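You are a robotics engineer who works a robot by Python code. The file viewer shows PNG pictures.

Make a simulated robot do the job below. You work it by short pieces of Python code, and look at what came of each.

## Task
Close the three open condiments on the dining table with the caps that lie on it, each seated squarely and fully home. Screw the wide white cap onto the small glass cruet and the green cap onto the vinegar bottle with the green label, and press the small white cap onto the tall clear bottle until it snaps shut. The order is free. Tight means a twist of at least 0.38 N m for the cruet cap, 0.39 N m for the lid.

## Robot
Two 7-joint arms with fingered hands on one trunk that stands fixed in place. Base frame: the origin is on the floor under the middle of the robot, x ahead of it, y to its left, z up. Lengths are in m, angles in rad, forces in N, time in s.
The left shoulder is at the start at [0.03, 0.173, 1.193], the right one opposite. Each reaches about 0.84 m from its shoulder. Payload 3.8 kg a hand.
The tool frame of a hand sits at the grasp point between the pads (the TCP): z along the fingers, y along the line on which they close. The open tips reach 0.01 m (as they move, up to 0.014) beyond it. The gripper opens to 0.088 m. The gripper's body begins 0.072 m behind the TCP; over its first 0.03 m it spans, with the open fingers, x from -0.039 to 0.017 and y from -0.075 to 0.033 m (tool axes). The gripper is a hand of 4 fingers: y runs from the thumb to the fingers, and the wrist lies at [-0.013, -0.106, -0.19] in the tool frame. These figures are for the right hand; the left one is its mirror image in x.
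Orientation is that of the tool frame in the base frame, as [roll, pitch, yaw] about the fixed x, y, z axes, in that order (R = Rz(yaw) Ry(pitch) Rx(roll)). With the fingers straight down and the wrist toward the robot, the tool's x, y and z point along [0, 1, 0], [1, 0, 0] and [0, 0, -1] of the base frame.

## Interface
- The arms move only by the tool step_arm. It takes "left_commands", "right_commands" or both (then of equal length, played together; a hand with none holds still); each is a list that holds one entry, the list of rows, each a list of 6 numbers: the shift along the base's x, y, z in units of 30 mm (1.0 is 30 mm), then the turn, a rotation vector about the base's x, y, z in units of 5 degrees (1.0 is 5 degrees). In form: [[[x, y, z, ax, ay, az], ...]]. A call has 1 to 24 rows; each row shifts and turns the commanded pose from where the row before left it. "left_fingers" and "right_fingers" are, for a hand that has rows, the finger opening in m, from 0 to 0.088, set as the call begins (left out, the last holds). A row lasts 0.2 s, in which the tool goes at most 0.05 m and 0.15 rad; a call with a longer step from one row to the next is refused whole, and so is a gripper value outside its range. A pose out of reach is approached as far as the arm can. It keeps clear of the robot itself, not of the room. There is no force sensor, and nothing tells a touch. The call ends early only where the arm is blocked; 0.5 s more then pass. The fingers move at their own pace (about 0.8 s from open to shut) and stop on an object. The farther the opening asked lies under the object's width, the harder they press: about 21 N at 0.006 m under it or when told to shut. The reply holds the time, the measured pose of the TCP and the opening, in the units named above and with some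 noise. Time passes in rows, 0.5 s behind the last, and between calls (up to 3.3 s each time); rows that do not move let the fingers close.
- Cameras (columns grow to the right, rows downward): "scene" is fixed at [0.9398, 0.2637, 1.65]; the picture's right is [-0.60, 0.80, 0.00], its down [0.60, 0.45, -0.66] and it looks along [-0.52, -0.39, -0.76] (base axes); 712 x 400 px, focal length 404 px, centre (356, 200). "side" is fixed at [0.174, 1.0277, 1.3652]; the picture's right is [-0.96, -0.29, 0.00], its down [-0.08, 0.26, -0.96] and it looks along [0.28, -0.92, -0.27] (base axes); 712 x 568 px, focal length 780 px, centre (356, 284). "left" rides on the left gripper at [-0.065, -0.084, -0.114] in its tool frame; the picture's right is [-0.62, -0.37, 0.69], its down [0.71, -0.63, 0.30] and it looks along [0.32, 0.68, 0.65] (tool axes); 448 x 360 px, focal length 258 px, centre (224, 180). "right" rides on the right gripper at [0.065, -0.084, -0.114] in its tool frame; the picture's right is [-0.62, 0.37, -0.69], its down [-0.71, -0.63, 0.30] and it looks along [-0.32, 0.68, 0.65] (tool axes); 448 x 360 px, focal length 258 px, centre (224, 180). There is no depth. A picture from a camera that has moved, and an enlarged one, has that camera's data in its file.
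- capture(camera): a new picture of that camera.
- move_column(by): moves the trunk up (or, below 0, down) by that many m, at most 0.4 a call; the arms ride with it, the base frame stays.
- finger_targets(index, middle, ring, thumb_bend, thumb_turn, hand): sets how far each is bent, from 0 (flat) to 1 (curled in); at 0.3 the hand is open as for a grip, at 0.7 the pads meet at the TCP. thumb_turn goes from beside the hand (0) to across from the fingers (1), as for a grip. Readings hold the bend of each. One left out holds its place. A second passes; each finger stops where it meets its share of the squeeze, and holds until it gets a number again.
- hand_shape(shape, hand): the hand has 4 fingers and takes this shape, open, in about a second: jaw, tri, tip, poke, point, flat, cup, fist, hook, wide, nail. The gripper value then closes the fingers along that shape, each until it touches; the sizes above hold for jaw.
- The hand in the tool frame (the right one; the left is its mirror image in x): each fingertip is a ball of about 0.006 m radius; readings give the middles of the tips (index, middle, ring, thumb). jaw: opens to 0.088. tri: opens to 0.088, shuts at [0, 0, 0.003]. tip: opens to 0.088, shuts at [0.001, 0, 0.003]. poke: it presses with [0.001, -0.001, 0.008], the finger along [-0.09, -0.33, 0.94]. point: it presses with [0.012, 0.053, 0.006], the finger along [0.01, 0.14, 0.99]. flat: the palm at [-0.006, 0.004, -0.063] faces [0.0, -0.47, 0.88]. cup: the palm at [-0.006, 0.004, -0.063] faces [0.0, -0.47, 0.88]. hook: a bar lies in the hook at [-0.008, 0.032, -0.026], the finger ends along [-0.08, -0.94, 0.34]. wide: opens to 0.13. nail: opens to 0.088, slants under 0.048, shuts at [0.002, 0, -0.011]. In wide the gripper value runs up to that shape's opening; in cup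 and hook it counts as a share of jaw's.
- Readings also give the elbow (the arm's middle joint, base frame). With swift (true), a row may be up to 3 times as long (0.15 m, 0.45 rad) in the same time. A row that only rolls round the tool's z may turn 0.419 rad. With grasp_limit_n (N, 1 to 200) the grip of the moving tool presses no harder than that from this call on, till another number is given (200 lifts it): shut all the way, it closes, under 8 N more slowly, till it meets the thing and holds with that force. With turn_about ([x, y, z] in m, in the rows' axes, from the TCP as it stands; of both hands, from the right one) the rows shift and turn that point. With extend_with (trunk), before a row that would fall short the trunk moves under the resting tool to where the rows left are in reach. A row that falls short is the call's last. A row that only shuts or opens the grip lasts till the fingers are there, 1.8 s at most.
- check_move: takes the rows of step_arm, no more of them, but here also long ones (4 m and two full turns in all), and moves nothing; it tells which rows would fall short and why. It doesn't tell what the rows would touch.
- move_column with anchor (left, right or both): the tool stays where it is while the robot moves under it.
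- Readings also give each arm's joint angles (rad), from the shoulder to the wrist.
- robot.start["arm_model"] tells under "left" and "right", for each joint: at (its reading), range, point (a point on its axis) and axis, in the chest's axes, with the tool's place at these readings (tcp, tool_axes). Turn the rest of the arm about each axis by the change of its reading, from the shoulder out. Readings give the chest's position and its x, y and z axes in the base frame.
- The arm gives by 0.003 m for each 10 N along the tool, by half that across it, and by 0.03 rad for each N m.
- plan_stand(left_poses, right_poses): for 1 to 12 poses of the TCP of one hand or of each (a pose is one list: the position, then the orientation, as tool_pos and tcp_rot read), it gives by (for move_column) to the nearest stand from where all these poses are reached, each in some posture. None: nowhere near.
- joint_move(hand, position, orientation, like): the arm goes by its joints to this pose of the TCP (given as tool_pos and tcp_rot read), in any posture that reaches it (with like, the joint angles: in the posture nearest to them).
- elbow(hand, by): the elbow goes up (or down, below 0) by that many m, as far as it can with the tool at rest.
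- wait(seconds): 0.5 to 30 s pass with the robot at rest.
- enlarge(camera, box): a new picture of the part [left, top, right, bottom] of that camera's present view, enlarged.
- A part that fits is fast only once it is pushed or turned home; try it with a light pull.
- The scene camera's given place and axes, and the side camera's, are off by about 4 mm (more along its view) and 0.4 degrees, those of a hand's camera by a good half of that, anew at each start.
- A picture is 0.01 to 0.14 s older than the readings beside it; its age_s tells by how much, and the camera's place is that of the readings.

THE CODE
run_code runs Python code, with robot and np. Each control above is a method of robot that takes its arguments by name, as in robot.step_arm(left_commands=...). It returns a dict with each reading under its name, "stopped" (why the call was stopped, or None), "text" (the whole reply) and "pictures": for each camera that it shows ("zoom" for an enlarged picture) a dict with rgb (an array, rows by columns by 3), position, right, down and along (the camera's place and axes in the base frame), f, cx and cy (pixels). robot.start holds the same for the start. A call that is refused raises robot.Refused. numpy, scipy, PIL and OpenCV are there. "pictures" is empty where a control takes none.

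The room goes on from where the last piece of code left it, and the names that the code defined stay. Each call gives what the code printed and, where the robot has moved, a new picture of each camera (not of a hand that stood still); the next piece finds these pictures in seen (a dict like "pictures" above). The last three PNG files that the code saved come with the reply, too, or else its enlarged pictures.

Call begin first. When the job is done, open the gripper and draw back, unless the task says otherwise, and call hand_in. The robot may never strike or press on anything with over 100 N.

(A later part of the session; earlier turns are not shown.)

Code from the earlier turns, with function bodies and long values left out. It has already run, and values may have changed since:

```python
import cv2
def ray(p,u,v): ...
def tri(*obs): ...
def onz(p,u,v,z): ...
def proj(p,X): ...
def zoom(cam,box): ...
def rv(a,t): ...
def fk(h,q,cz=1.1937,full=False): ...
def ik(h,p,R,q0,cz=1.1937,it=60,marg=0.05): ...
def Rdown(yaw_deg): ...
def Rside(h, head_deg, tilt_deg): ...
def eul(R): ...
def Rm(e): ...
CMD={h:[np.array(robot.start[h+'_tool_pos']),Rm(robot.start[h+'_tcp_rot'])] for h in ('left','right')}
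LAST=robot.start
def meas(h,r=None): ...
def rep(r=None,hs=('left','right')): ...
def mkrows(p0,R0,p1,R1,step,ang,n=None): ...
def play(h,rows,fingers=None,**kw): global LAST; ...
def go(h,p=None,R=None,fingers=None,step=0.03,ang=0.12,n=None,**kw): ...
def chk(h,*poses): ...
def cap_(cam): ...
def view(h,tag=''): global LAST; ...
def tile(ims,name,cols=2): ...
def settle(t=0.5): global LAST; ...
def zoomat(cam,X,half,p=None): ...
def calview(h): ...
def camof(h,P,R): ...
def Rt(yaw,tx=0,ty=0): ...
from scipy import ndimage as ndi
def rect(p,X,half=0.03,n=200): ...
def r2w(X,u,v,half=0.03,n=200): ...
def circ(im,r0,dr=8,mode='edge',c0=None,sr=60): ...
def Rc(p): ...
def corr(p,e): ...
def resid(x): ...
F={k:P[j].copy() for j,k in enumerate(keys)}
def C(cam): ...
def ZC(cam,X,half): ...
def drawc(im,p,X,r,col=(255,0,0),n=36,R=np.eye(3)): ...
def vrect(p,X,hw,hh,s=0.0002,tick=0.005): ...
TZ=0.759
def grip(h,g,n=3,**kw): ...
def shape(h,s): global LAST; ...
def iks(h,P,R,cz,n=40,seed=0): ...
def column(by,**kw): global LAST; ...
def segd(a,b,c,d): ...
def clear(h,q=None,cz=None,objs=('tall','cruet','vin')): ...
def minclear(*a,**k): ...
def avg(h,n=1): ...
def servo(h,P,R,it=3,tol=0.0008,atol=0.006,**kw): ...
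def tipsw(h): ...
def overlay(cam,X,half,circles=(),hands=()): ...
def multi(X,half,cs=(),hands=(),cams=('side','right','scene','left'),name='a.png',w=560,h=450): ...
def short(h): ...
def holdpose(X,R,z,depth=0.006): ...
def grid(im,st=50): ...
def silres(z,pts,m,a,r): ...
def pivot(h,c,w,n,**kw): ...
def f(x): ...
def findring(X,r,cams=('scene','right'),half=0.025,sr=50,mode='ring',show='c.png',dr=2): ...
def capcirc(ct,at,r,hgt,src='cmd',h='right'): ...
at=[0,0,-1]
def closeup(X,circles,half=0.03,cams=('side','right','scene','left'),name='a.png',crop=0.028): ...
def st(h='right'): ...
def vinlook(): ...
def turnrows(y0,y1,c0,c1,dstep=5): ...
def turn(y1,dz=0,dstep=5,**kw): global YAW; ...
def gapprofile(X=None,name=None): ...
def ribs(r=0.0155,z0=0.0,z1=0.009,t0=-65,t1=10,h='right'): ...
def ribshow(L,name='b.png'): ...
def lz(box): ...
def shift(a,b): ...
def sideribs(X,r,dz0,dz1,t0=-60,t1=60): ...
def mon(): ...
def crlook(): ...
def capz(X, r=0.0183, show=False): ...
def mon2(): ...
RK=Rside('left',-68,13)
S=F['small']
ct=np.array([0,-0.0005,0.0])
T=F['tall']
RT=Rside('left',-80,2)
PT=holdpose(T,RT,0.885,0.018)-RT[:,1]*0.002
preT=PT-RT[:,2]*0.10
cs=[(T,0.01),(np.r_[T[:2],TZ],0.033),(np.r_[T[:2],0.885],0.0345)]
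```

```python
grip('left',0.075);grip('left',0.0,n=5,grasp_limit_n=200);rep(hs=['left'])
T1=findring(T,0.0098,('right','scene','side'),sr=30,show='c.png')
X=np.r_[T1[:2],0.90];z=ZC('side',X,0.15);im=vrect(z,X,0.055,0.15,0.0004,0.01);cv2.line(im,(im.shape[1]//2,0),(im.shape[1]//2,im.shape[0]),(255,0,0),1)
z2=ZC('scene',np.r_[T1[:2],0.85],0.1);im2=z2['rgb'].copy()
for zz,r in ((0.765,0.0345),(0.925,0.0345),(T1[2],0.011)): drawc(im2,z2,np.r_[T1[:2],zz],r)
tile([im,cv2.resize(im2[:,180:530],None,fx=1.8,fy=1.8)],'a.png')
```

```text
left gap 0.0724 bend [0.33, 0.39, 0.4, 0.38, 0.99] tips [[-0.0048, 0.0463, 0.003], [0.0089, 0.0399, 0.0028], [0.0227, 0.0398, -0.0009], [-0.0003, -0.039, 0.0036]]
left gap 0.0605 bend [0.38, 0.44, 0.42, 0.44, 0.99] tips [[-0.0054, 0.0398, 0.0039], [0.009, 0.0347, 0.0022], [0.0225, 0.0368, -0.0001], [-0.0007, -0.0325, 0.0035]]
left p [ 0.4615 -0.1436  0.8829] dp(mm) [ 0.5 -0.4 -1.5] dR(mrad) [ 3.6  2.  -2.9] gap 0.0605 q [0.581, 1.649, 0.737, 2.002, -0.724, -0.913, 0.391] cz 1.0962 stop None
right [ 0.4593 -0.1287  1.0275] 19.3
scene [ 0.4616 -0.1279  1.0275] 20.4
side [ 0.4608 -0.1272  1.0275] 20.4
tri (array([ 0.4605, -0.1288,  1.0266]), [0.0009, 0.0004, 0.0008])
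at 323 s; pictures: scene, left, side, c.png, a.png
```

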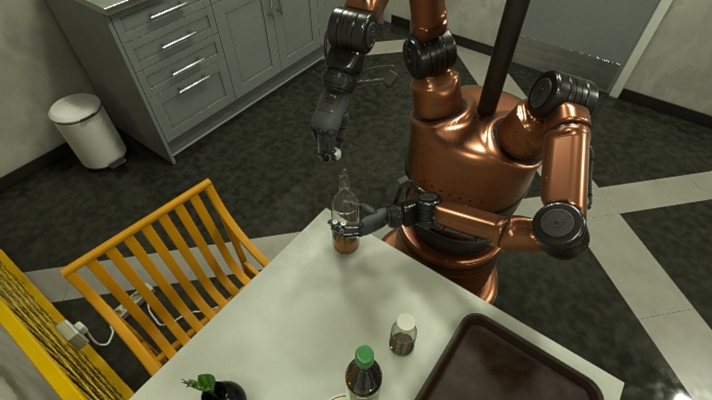

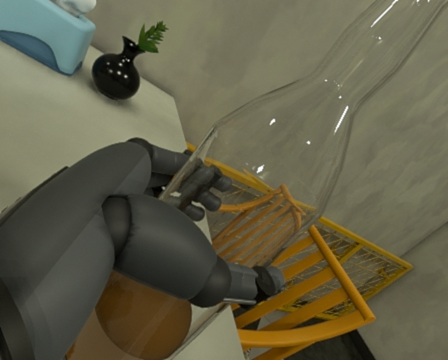

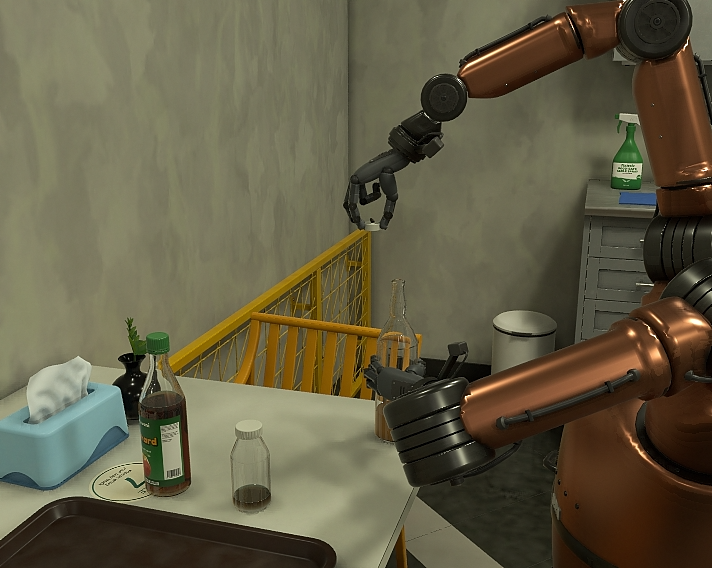

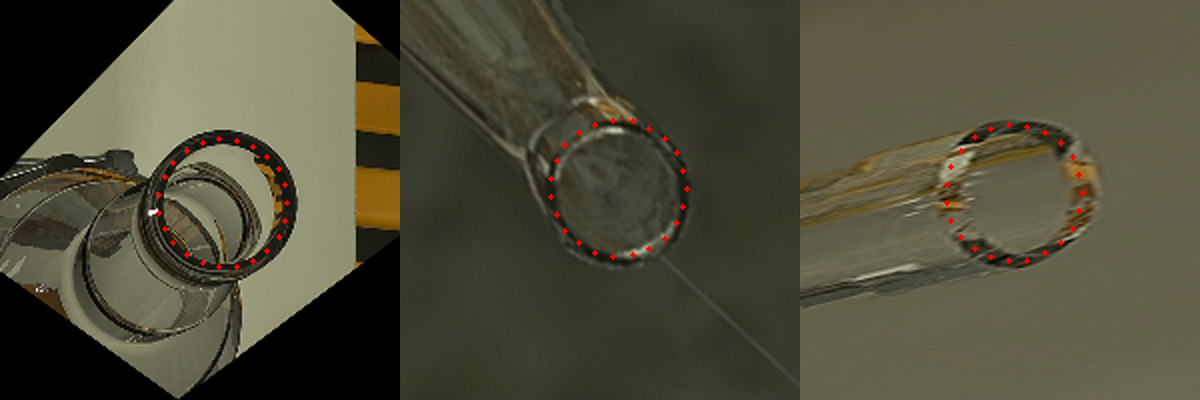

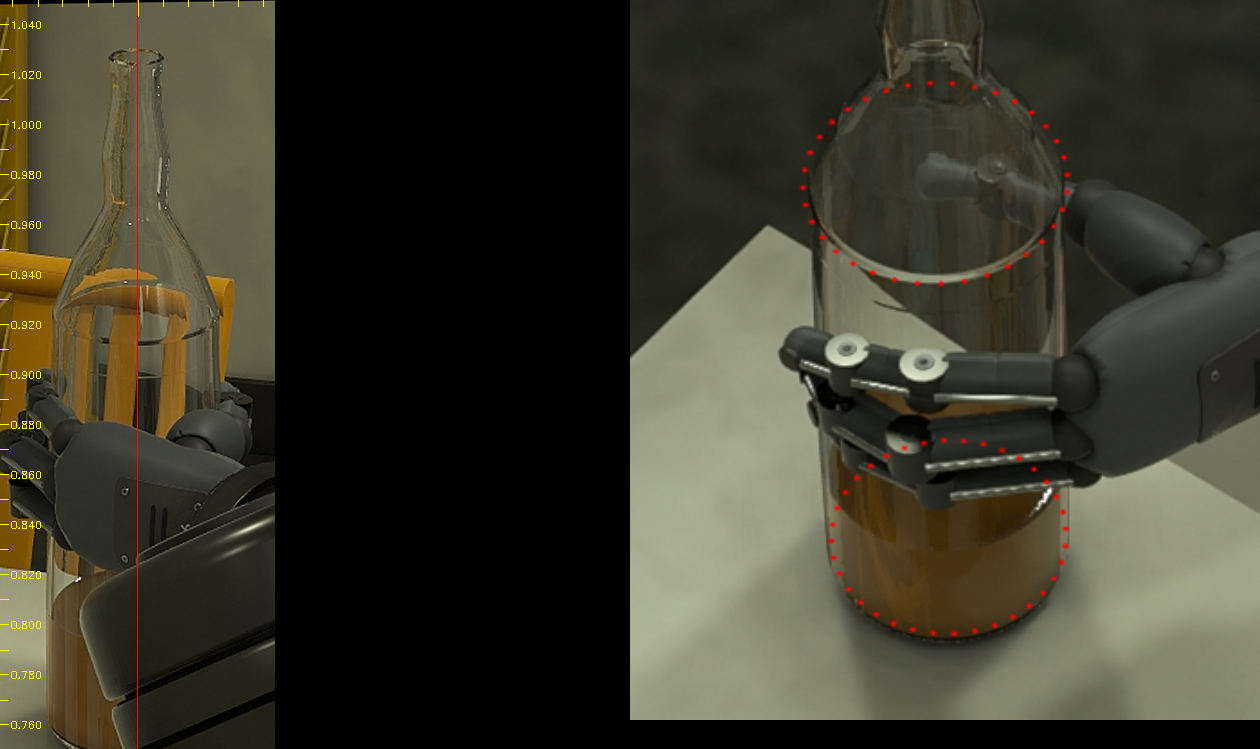

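```python
T1=np.array([0.4609,-0.1282,1.0272]);ct=np.array([0,-0.0012,0.0003])
go('right',[T1[0],T1[1]-0.001,1.08],step=0.02);go('right',[T1[0],T1[1]-0.001,1.048],step=0.008);settle();st()
closeup(T1+[0,0,0.008],capcirc(ct,at,0.013,0.0105,'m')+[(T1,0.011,(0,255,255))],crop=0.026,cams=('side','right','scene'))
```

```text
cmd [ 460.9 -129.2 1048. ] d [1.4 1.7 0.7] dR [-1. -3. -5.] gap 0.0195 tipz [0.0031, 0.0038, -0.0551, 0.0018]
at 326 s; pictures: scene, right, side, a.png
```

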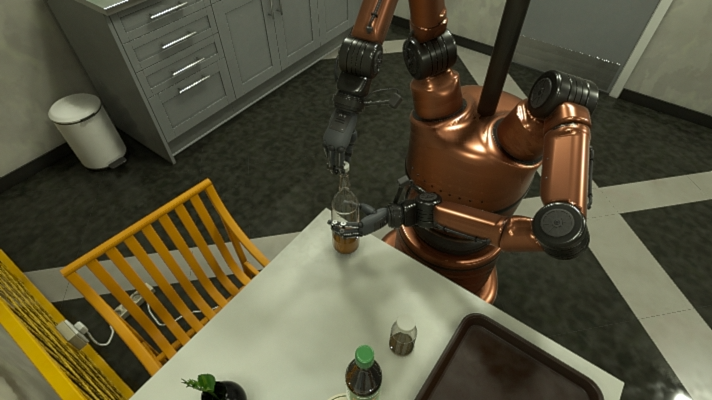

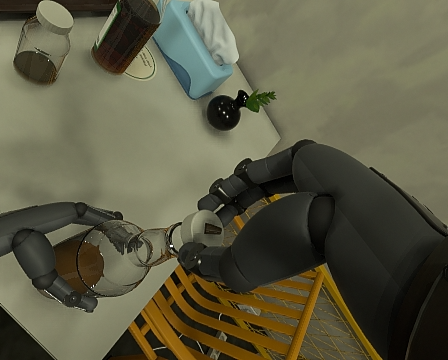

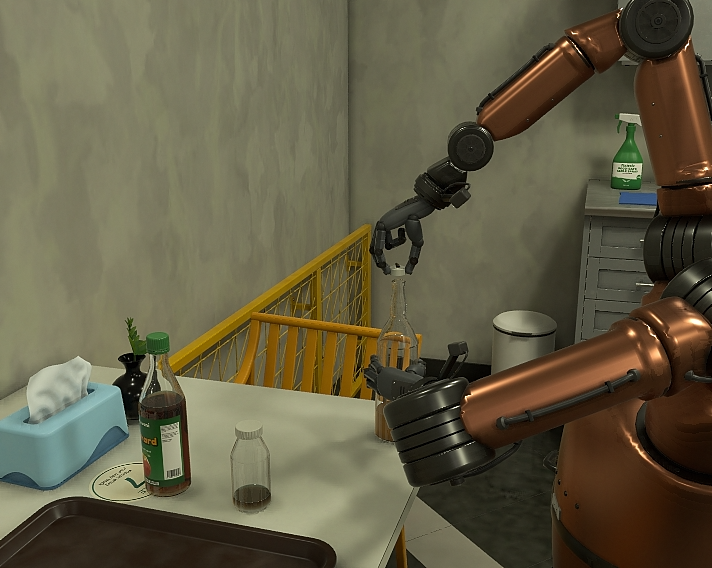

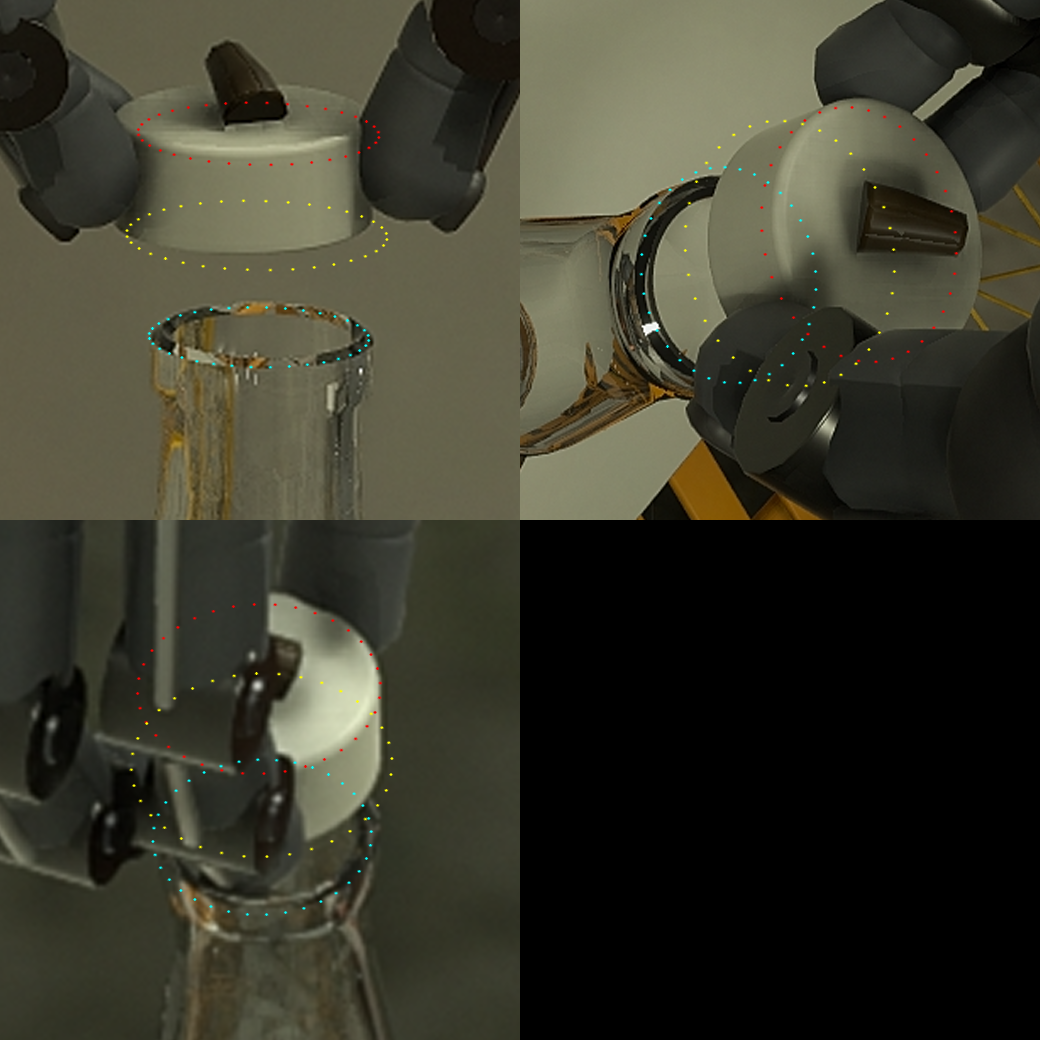

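```python
tx,ty=T1[0]-0.0021,T1[1]-0.0008
go('right',[tx,ty,1.042],n=2);go('right',[tx,ty,1.038],n=2);settle();st()
def tlook(name='a.png'): closeup(T1+[0,0,0.002],[],crop=0.022,cams=('side','right','scene'),name=name)
tlook()
```

```text
cmd [ 458.8 -129.  1038. ] d [3.  0.  2.3] dR [ 0. -1. -1.] gap 0.0195 tipz [0.0031, 0.0038, -0.0551, 0.0018]
at 328 s; pictures: scene, right, side, a.png
```

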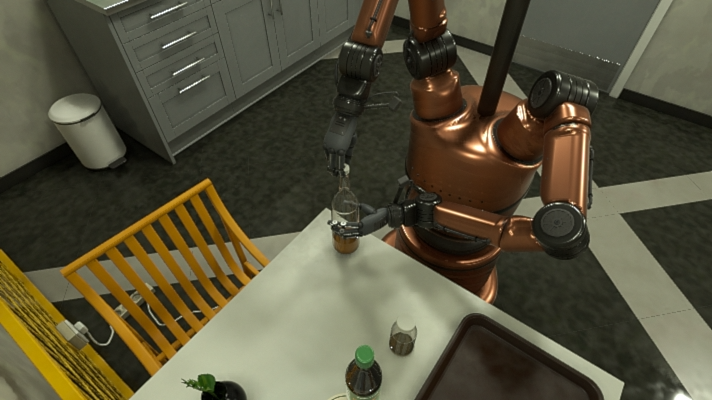

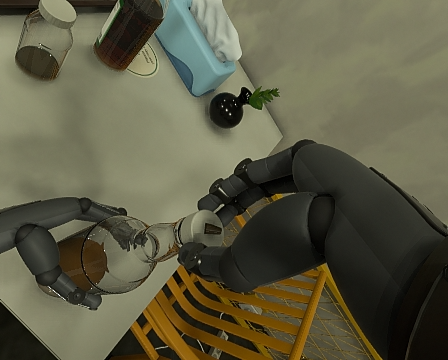

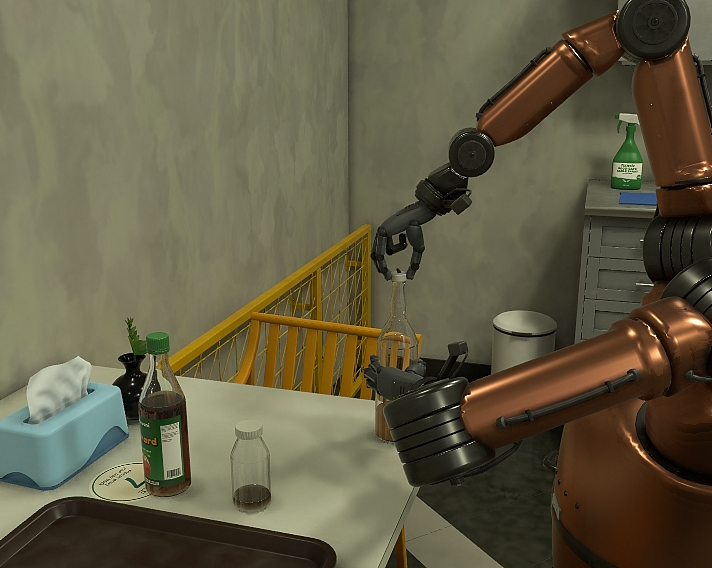

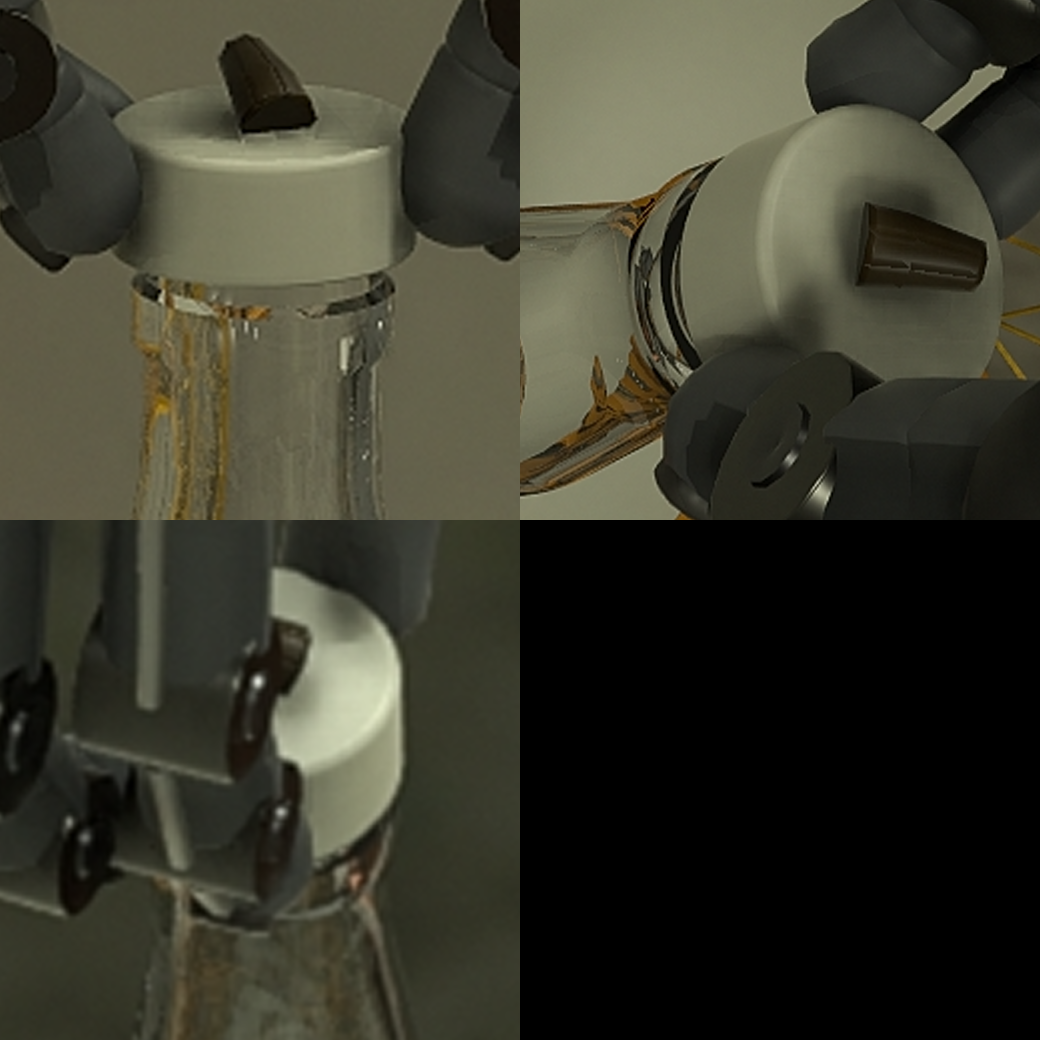

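```python
tx,ty=tx-0.0001,ty+0.0007
def tv(): 
    X=T1+[0,0,0.002];return vrect(ZC('side',X,0.03),X,0.022,0.02,0.0001,0.002)
def tz(im):
    g=ndi.gaussian_filter1d(im[:,205:245].astype(float).mean((1,2)),2);d=np.gradient(g)
    lo=180+np.argmin(d[180:360]);return round(T1[2]+0.002-(lo-200)*1e-4+0.013*0.285,4)
ims=[tv()];print(tz(ims[-1]))
for z in (1.036,1.034,1.032,1.030,1.028):
    go('right',[tx,ty,z],n=2);ims.append(tv());print(tz(ims[-1]),end=' ');st()
tile(ims,'a.png',3)
```

```text
1.0307
1.028 cmd [ 458.7 -128.3 1036. ] d [1.9 2.2 1.4] dR [ 2. -3. -5.] gap 0.0195 tipz [0.0031, 0.0038, -0.0551, 0.0018]
1.0259 cmd [ 458.7 -128.3 1034. ] d [2.  2.5 1.6] dR [ 2. -3. -5.] gap 0.02 tipz [0.0031, 0.0038, -0.0551, 0.0018]
1.0238 cmd [ 458.7 -128.3 1032. ] d [2.1 2.6 2. ] dR [ 2. -3. -5.] gap 0.02 tipz [0.0031, 0.0038, -0.0551, 0.0018]
1.023 cmd [ 458.7 -128.3 1030. ] d [2.5 1.7 2.7] dR [ 2. -3. -5.] gap 0.02 tipz [0.0031, 0.0038, -0.0551, 0.0018]
1.021 cmd [ 458.7 -128.3 1028. ] d [1.3 1.  1.3] dR [ 1. -2. -3.] gap 0.02 tipz [0.0031, 0.0038, -0.0551, 0.0018]
at 331 s; pictures: scene, right, side, a.png
```

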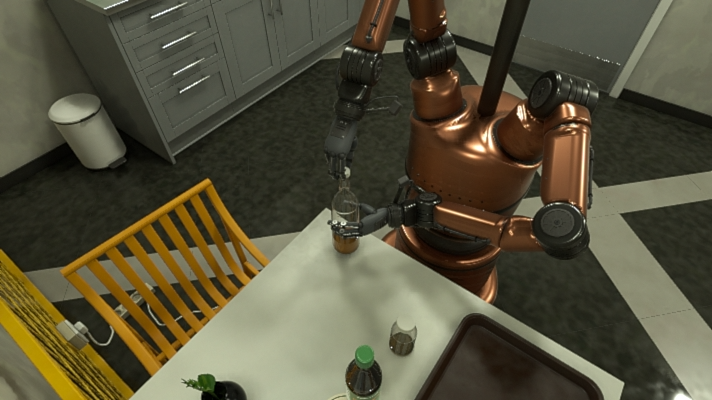

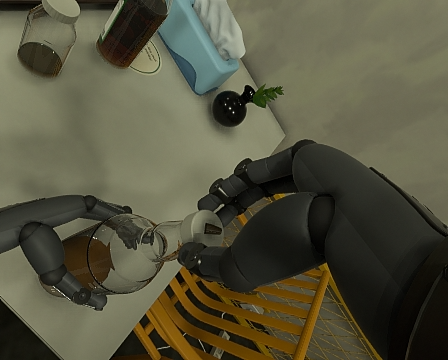

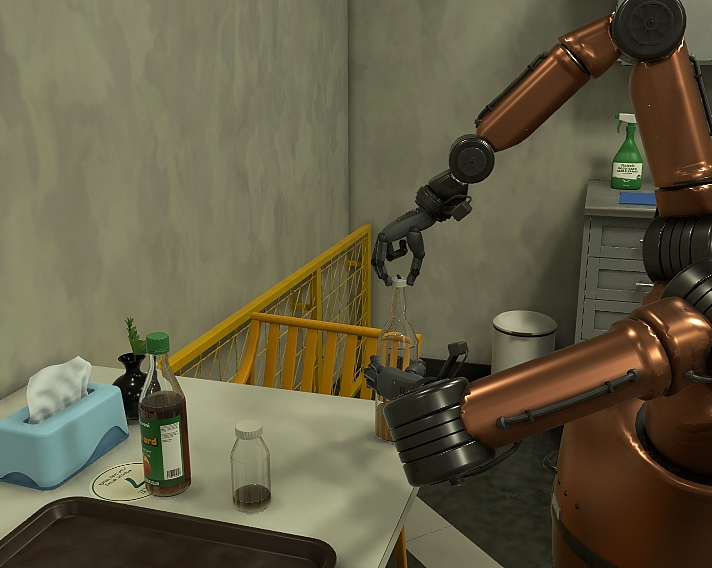

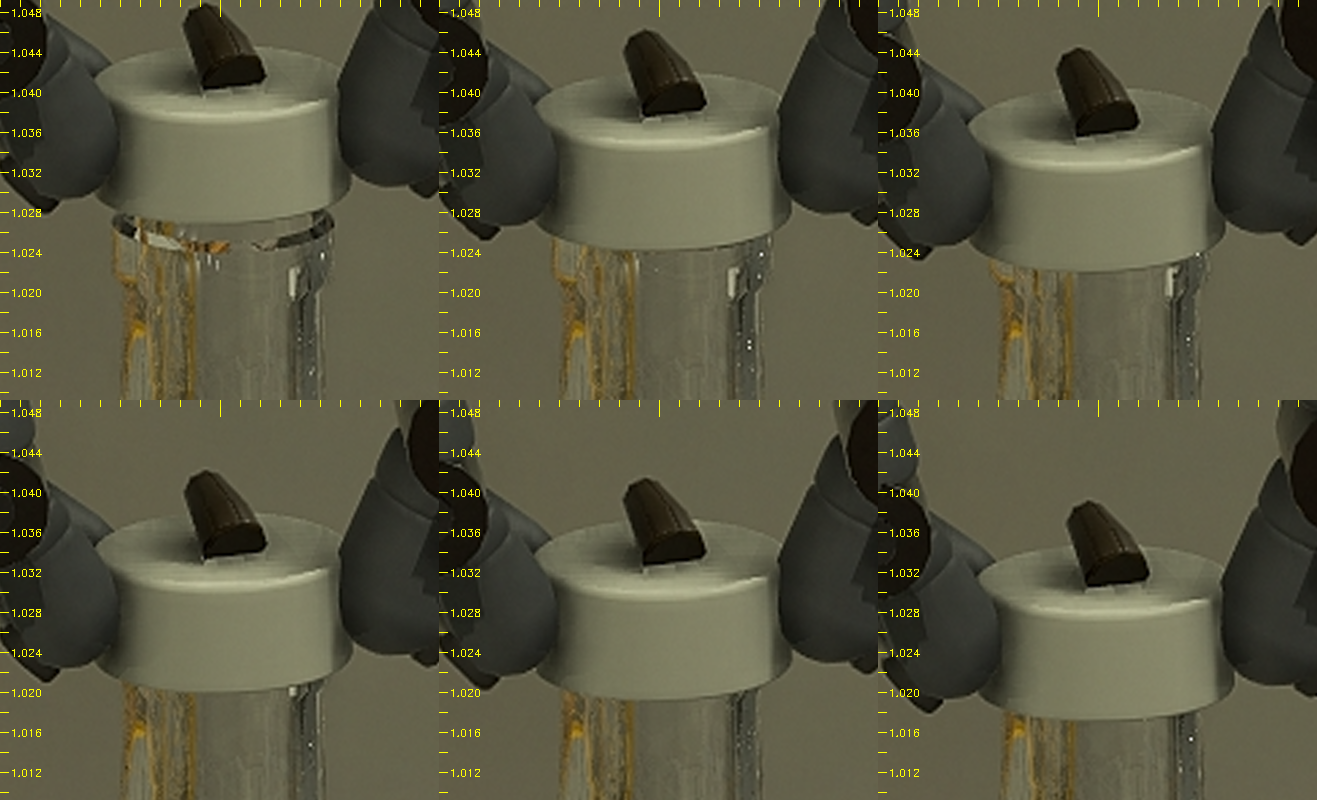

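```python
tx+=0.0005
ims=[]
for z in (1.0265,1.025,1.0235):
    go('right',[tx,ty,z],n=2);ims.append(tv());print(tz(ims[-1]),end=' ');st()
tile(ims,'b.png',3);tlook()
```

```text
1.0296 cmd [ 459.2 -128.3 1026.5] d [1.9 1.2 2.1] dR [ 0. -1. -5.] gap 0.02 tipz [0.0031, 0.0038, -0.0551, 0.0018]
1.0196 cmd [ 459.2 -128.3 1025. ] d [ 2.  -0.   3.3] dR [ 0. -3. -5.] gap 0.0196 tipz [0.0027, 0.0034, -0.0548, 0.0032]
1.0194 cmd [ 459.2 -128.3 1023.5] d [3.7 1.6 3.6] dR [ 0. -3. -5.] gap 0.0198 tipz [0.0027, 0.0034, -0.0559, 0.0032]
at 333 s; pictures: scene, side, b.png, a.png
```

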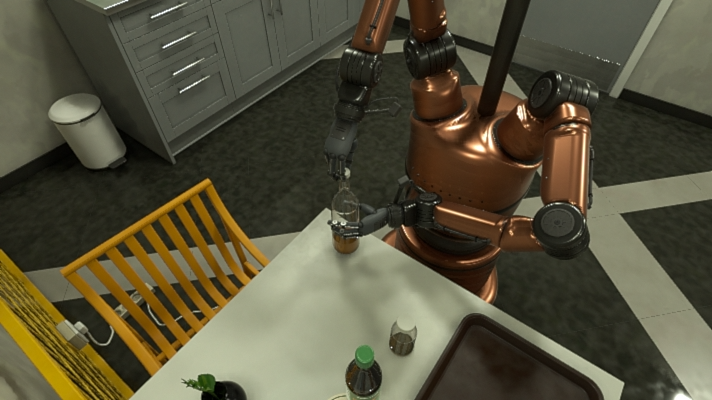

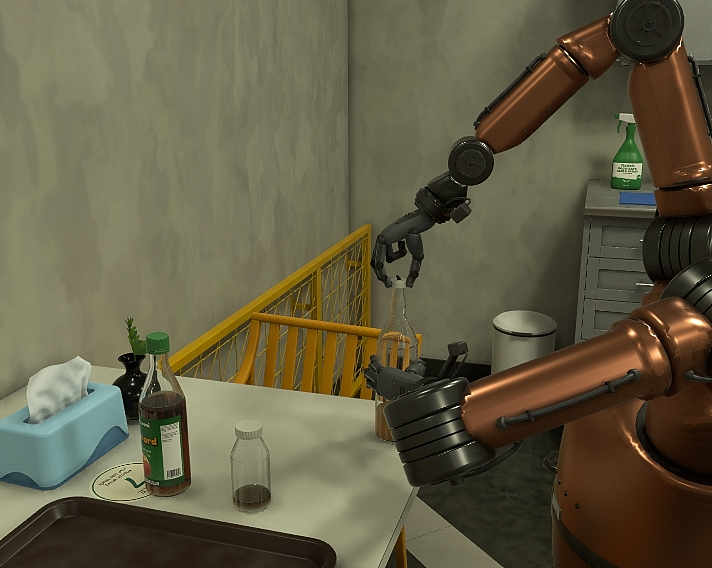

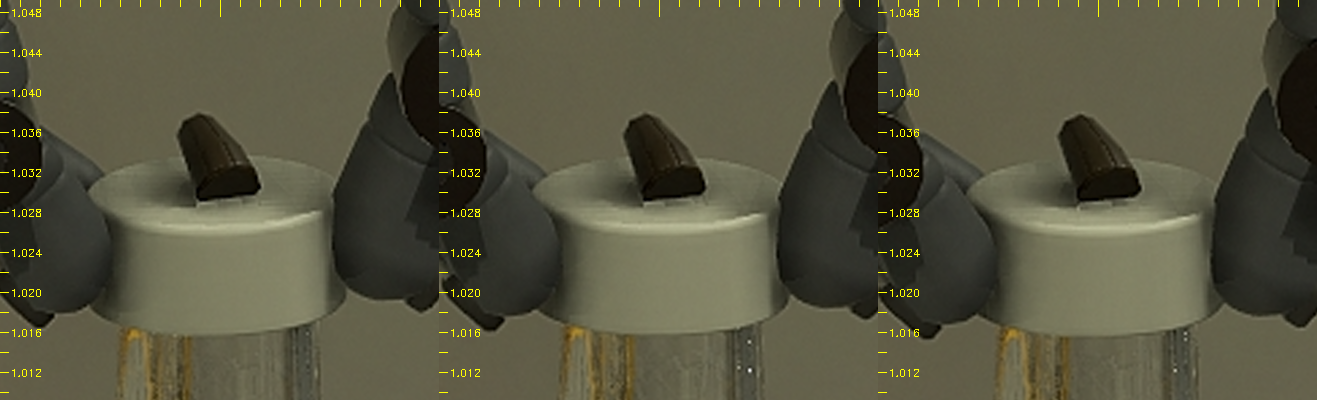

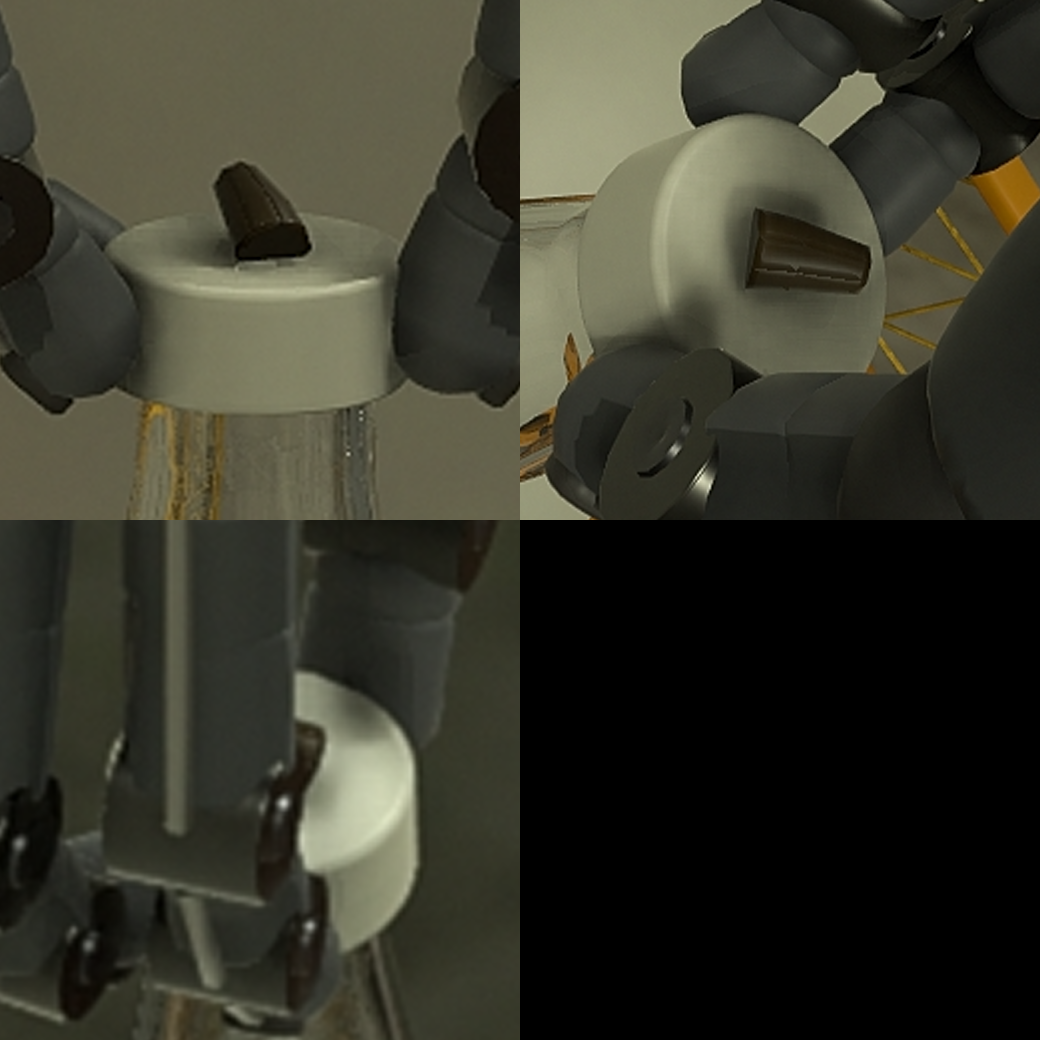

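```python
def tz(im):
    g=ndi.gaussian_filter1d(im[:,205:245].astype(float).mean((1,2)),2);d=np.gradient(g)
    lo=300+np.argmin(d[300:390]);return round(T1[2]+0.002-(lo-200)*1e-4+0.013*0.285,4)
grip('right',0.0,n=4,grasp_limit_n=200);ims=[tv()];print(tz(ims[-1]),end=' ');st()
for z in (1.022,1.0205,1.019,1.0175,1.016):
    go('right',[tx,ty,z],n=2);ims.append(tv());print(tz(ims[-1]),end=' ');st()
    if LAST['right_finger_gap']<0.014: break
tile(ims,'b.png',3)
```

```text
right gap 0.0168 bend [0.63, 0.63, 1.0, 0.61, 1.0] tips [[0.007, 0.0139, 0.0028], [-0.0082, 0.0143, 0.0038], [-0.0213, -0.0038, -0.0552], [0.0002, -0.0164, 0.0027]]
1.0194 cmd [ 459.2 -128.3 1023.5] d [3.7 1.7 3.7] dR [ 0. -2. -3.] gap 0.0168 tipz [0.0028, 0.0038, -0.0552, 0.0027]
1.0193 cmd [ 459.2 -128.3 1022. ] d [3.2 2.2 3.7] dR [ 1. -4. -3.] gap 0.0167 tipz [0.0028, 0.0038, -0.0552, 0.0027]
1.0193 cmd [ 459.2 -128.3 1020.5] d [3.  2.1 4.9] dR [ 1. -6. -4.] gap 0.0167 tipz [0.0028, 0.0038, -0.0546, 0.0027]
1.0193 cmd [ 459.2 -128.3 1019. ] d [3.7 2.2 7.5] dR [ 3. -8. -5.] gap 0.0167 tipz [0.0028, 0.0038, -0.0565, 0.0027]
1.0193 cmd [ 459.2 -128.3 1017.5] d [3.8 2.3 8.7] dR [ 3. -8. -5.] gap 0.0167 tipz [0.0028, 0.0038, -0.0565, 0.0027]
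1.0193 cmd [ 459.2 -128.3 1016. ] d [3.4 3.  9. ] dR [  4. -10.  -5.] gap 0.0168 tipz [0.0028, 0.0038, -0.0565, 0.0027]
at 337 s; pictures: scene, side, b.png
```

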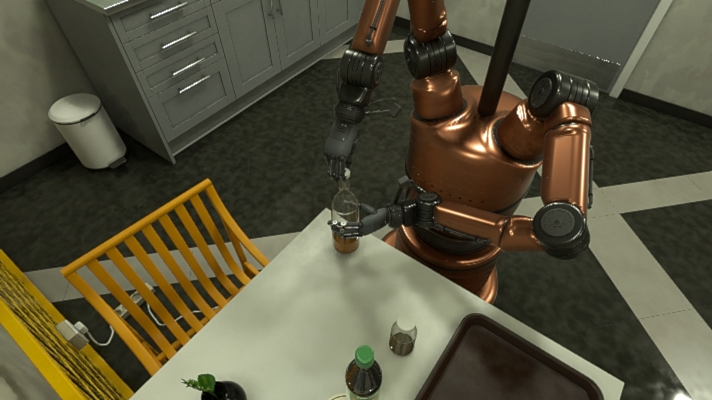

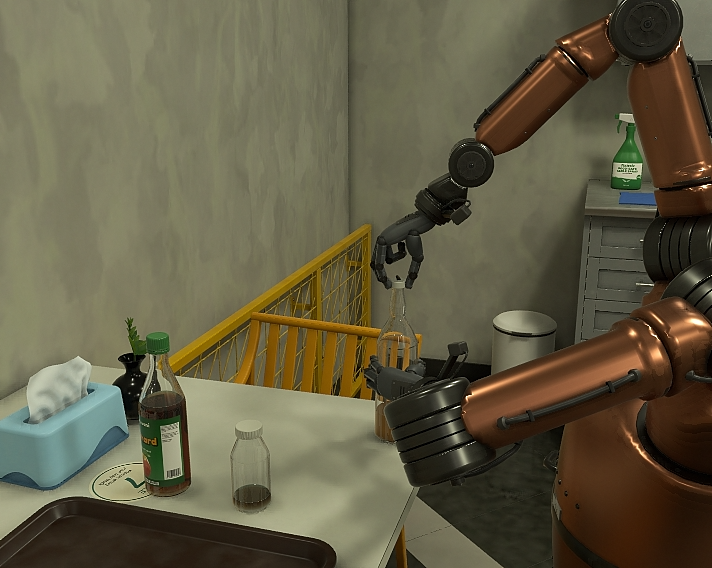

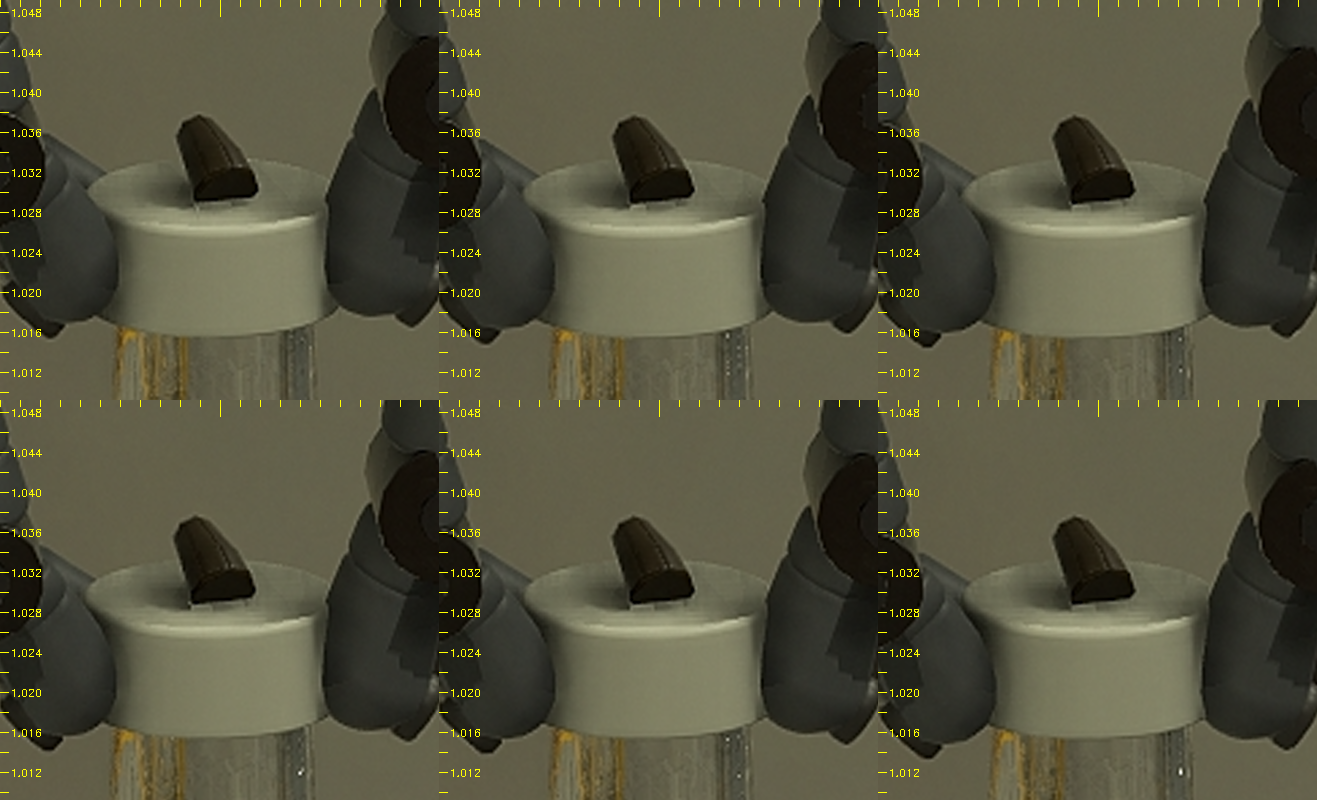

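```python
go('right',[tx,ty,1.0235],step=0.003);st()
grip('right',0.04);st();ims=[tv()];print(tz(ims[-1]))
go('right',[tx,ty,1.0255],n=1)
grip('right',0.0,n=4,grasp_limit_n=3);st();ims.append(tv());print(tz(ims[-1]))
for z in (1.027,1.0285,1.030,1.0315):
    go('right',[tx,ty,z],n=2);ims.append(tv());print(tz(ims[-1]),end=' ');st()
tile(ims,'b.png',3)
```

```text
cmd [ 459.2 -128.3 1023.5] d [2.6 1.6 3.2] dR [ 2. -5. -5.] gap 0.0169 tipz [0.0028, 0.0038, -0.0565, 0.0027]
right gap 0.0402 bend [0.52, 0.51, 0.95, 0.52, 1.0] tips [[0.0065, 0.0254, 0.0032], [-0.0066, 0.0258, 0.0026], [-0.021, -0.0063, -0.0473], [0.0003, -0.0266, 0.0031]]
cmd [ 459.2 -128.3 1023.5] d [1.9 1.6 2.5] dR [-1. -1. -5.] gap 0.0402 tipz [0.0032, 0.0026, -0.0473, 0.0031]
1.0194
right gap 0.0206 bend [0.61, 0.6, 0.98, 0.6, 1.0] tips [[0.007, 0.0155, 0.0047], [-0.0076, 0.0169, 0.0042], [-0.021, -0.0059, -0.0501], [-0.0001, -0.0183, 0.0023]]
cmd [ 459.2 -128.3 1025.5] d [2.4 1.9 2.5] dR [-1. -3. -5.] gap 0.0206 tipz [0.0047, 0.0042, -0.0501, 0.0023]
1.0195
1.0195 cmd [ 459.2 -128.3 1027. ] d [2.5 1.9 1.3] dR [-1. -1. -3.] gap 0.0204 tipz [0.0047, 0.0042, -0.0508, 0.0023]
1.0196 cmd [ 459.2 -128.3 1028.5] d [2.5 0.6 0.5] dR [ 1. -0. -5.] gap 0.0205 tipz [0.0047, 0.0042, -0.0508, 0.0023]
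1.0198 cmd [ 459.2 -128.3 1030. ] d [2.  1.  0.7] dR [ 1. -0. -5.] gap 0.0201 tipz [0.0047, 0.0042, -0.0508, 0.0023]
1.0198 cmd [ 459.2 -128.3 1031.5] d [2.4 1.2 2.4] dR [ 1. -0. -5.] gap 0.02 tipz [0.0047, 0.0037, -0.0508, 0.0023]
at 344 s; pictures: scene, right, side, b.png
```

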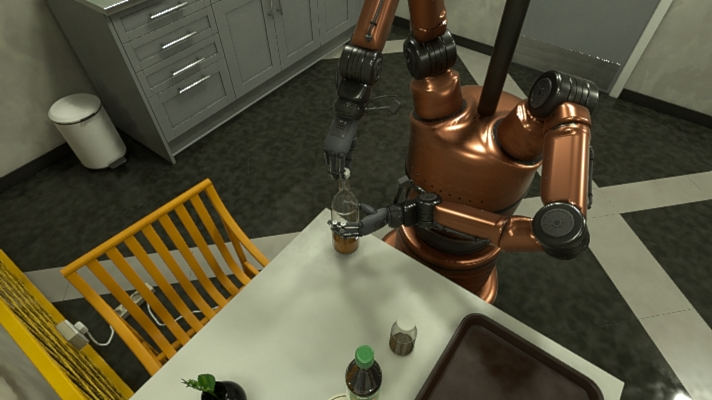

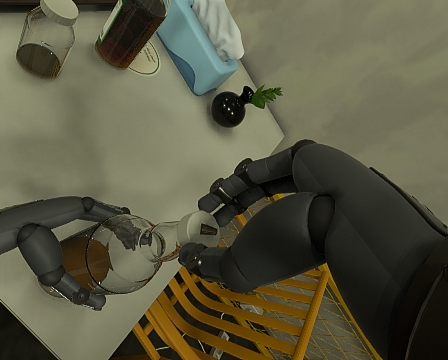

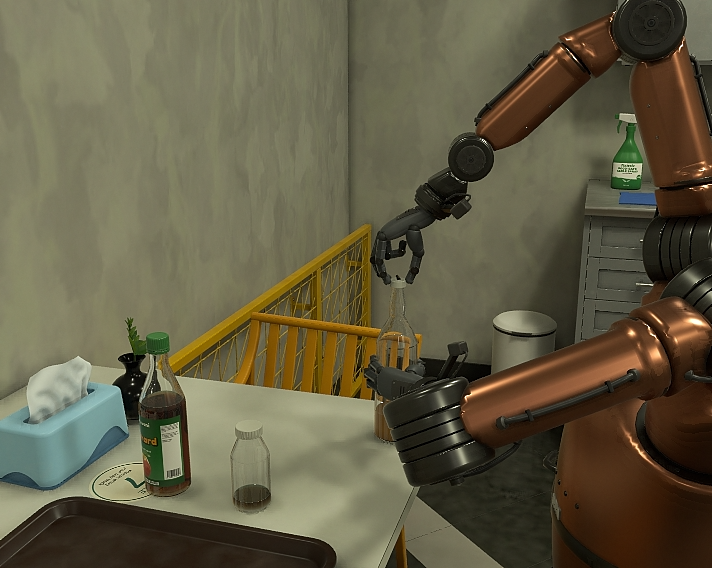

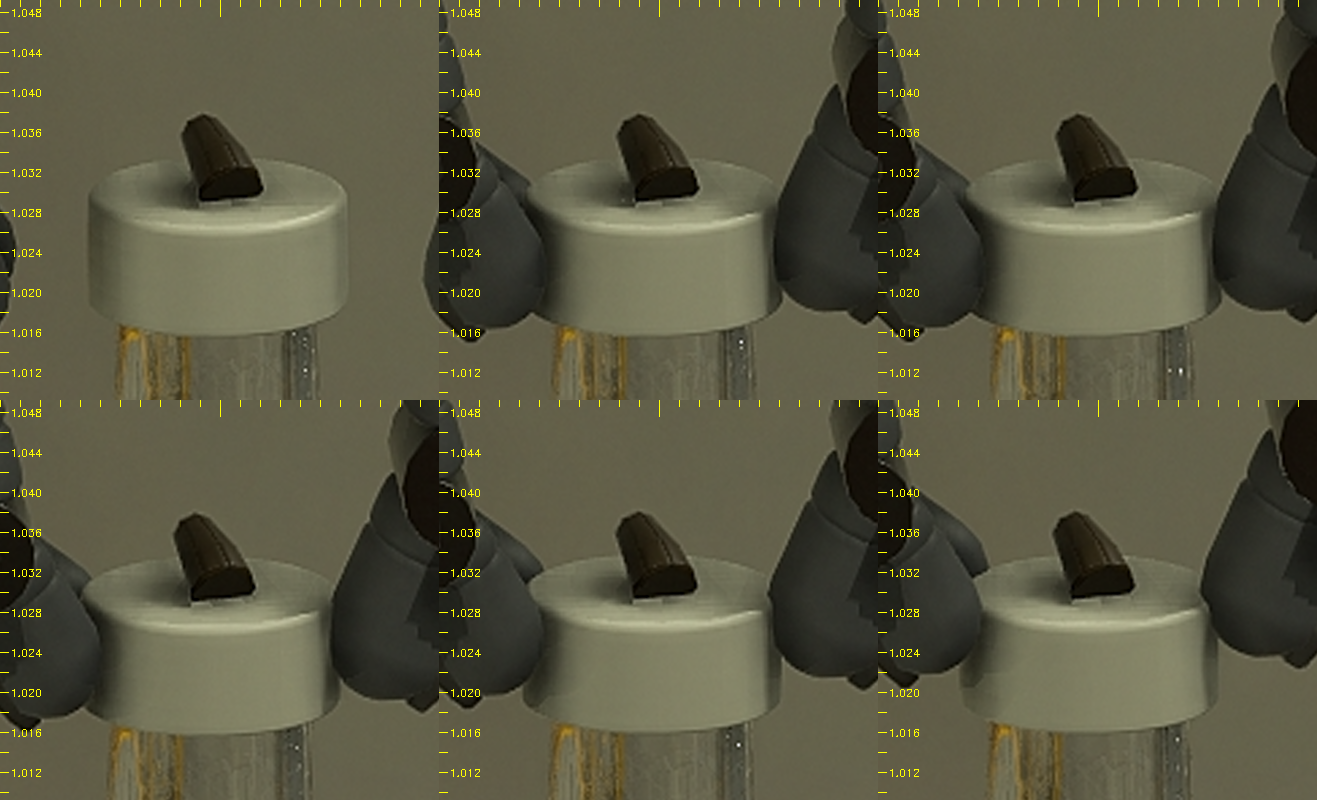

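```python
grip('right',0.04,grasp_limit_n=200);print(tz(tv()))
tx-=0.0005
go('right',[tx,ty,1.0258],n=2);st()
grip('right',0.0,n=5);ims=[tv()];print(tz(ims[-1]),end=' ');st()
for z in (1.022,1.019,1.016,1.014,1.012,1.0105):
    go('right',[tx,ty,z],n=2);ims.append(tv());print(tz(ims[-1]),end=' ');st()
    if LAST['right_finger_gap']<0.014 or meas('right')[0][2]<1.0225: break
go('right',[tx,ty,1.0235],step=0.003);grip('right',0.045);ims.append(tv());print(tz(ims[-1]))
tile(ims[-6:],'b.png',3)
```

```text
right gap 0.039 bend [0.51, 0.52, 0.95, 0.52, 1.0] tips [[0.0073, 0.026, 0.0041], [-0.0067, 0.0259, 0.0039], [-0.0209, -0.0052, -0.0466], [0.0, -0.0267, 0.0033]]
1.0196
cmd [ 458.7 -128.3 1025.8] d [1.  1.5 1.9] dR [-1. -1. -4.] gap 0.0388 tipz [0.0041, 0.0039, -0.0466, 0.0033]
right gap 0.0162 bend [0.63, 0.62, 1.0, 0.6, 1.0] tips [[0.0095, 0.0125, 0.004], [-0.0076, 0.0149, 0.0034], [-0.0207, -0.0047, -0.0543], [0.0002, -0.017, 0.0017]]
1.0198 cmd [ 458.7 -128.3 1025.8] d [1.3 1.5 2. ] dR [-1. -2. -5.] gap 0.0162 tipz [0.004, 0.0034, -0.0543, 0.0017]
1.0198 cmd [ 458.7 -128.3 1022. ] d [3.3 1.8 5.5] dR [ 1. -4. -3.] gap 0.0154 tipz [0.004, 0.0023, -0.0556, 0.0017]
1.0196 cmd [ 458.7 -128.3 1019. ] d [2.9 3.1 6.6] dR [ 3. -7. -3.] gap 0.0153 tipz [0.0028, 0.0023, -0.0556, 0.0017]
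1.0197 cmd [ 458.7 -128.3 1016. ] d [2.6 1.9 8.8] dR [ 3. -8. -3.] gap 0.0154 tipz [0.0028, 0.0023, -0.0556, 0.0017]
1.0199 cmd [ 458.7 -128.3 1014. ] d [2.7 3.  9.6] dR [  3. -12.  -2.] gap 0.0161 tipz [0.0029, 0.0032, -0.0556, 0.0017]
1.0196 cmd [ 458.7 -128.3 1012. ] d [ 3.   3.3 11.1] dR [  3. -12.  -2.] gap 0.0161 tipz [0.0029, 0.0034, -0.0556, 0.0017]
1.0196 cmd [ 458.7 -128.3 1010.5] d [ 3.3  2.5 10.8] dR [  3. -12.  -2.] gap 0.0164 tipz [0.0031, 0.0021, -0.0556, 0.0017]
right gap 0.0448 bend [0.49, 0.49, 0.95, 0.5, 1.0] tips [[0.0072, 0.0292, 0.0023], [-0.0071, 0.0286, 0.0037], [-0.0216, -0.0062, -0.0468], [-0.0005, -0.0294, 0.0014]]
1.0183
at 356 s; pictures: scene, right, side, b.png
```

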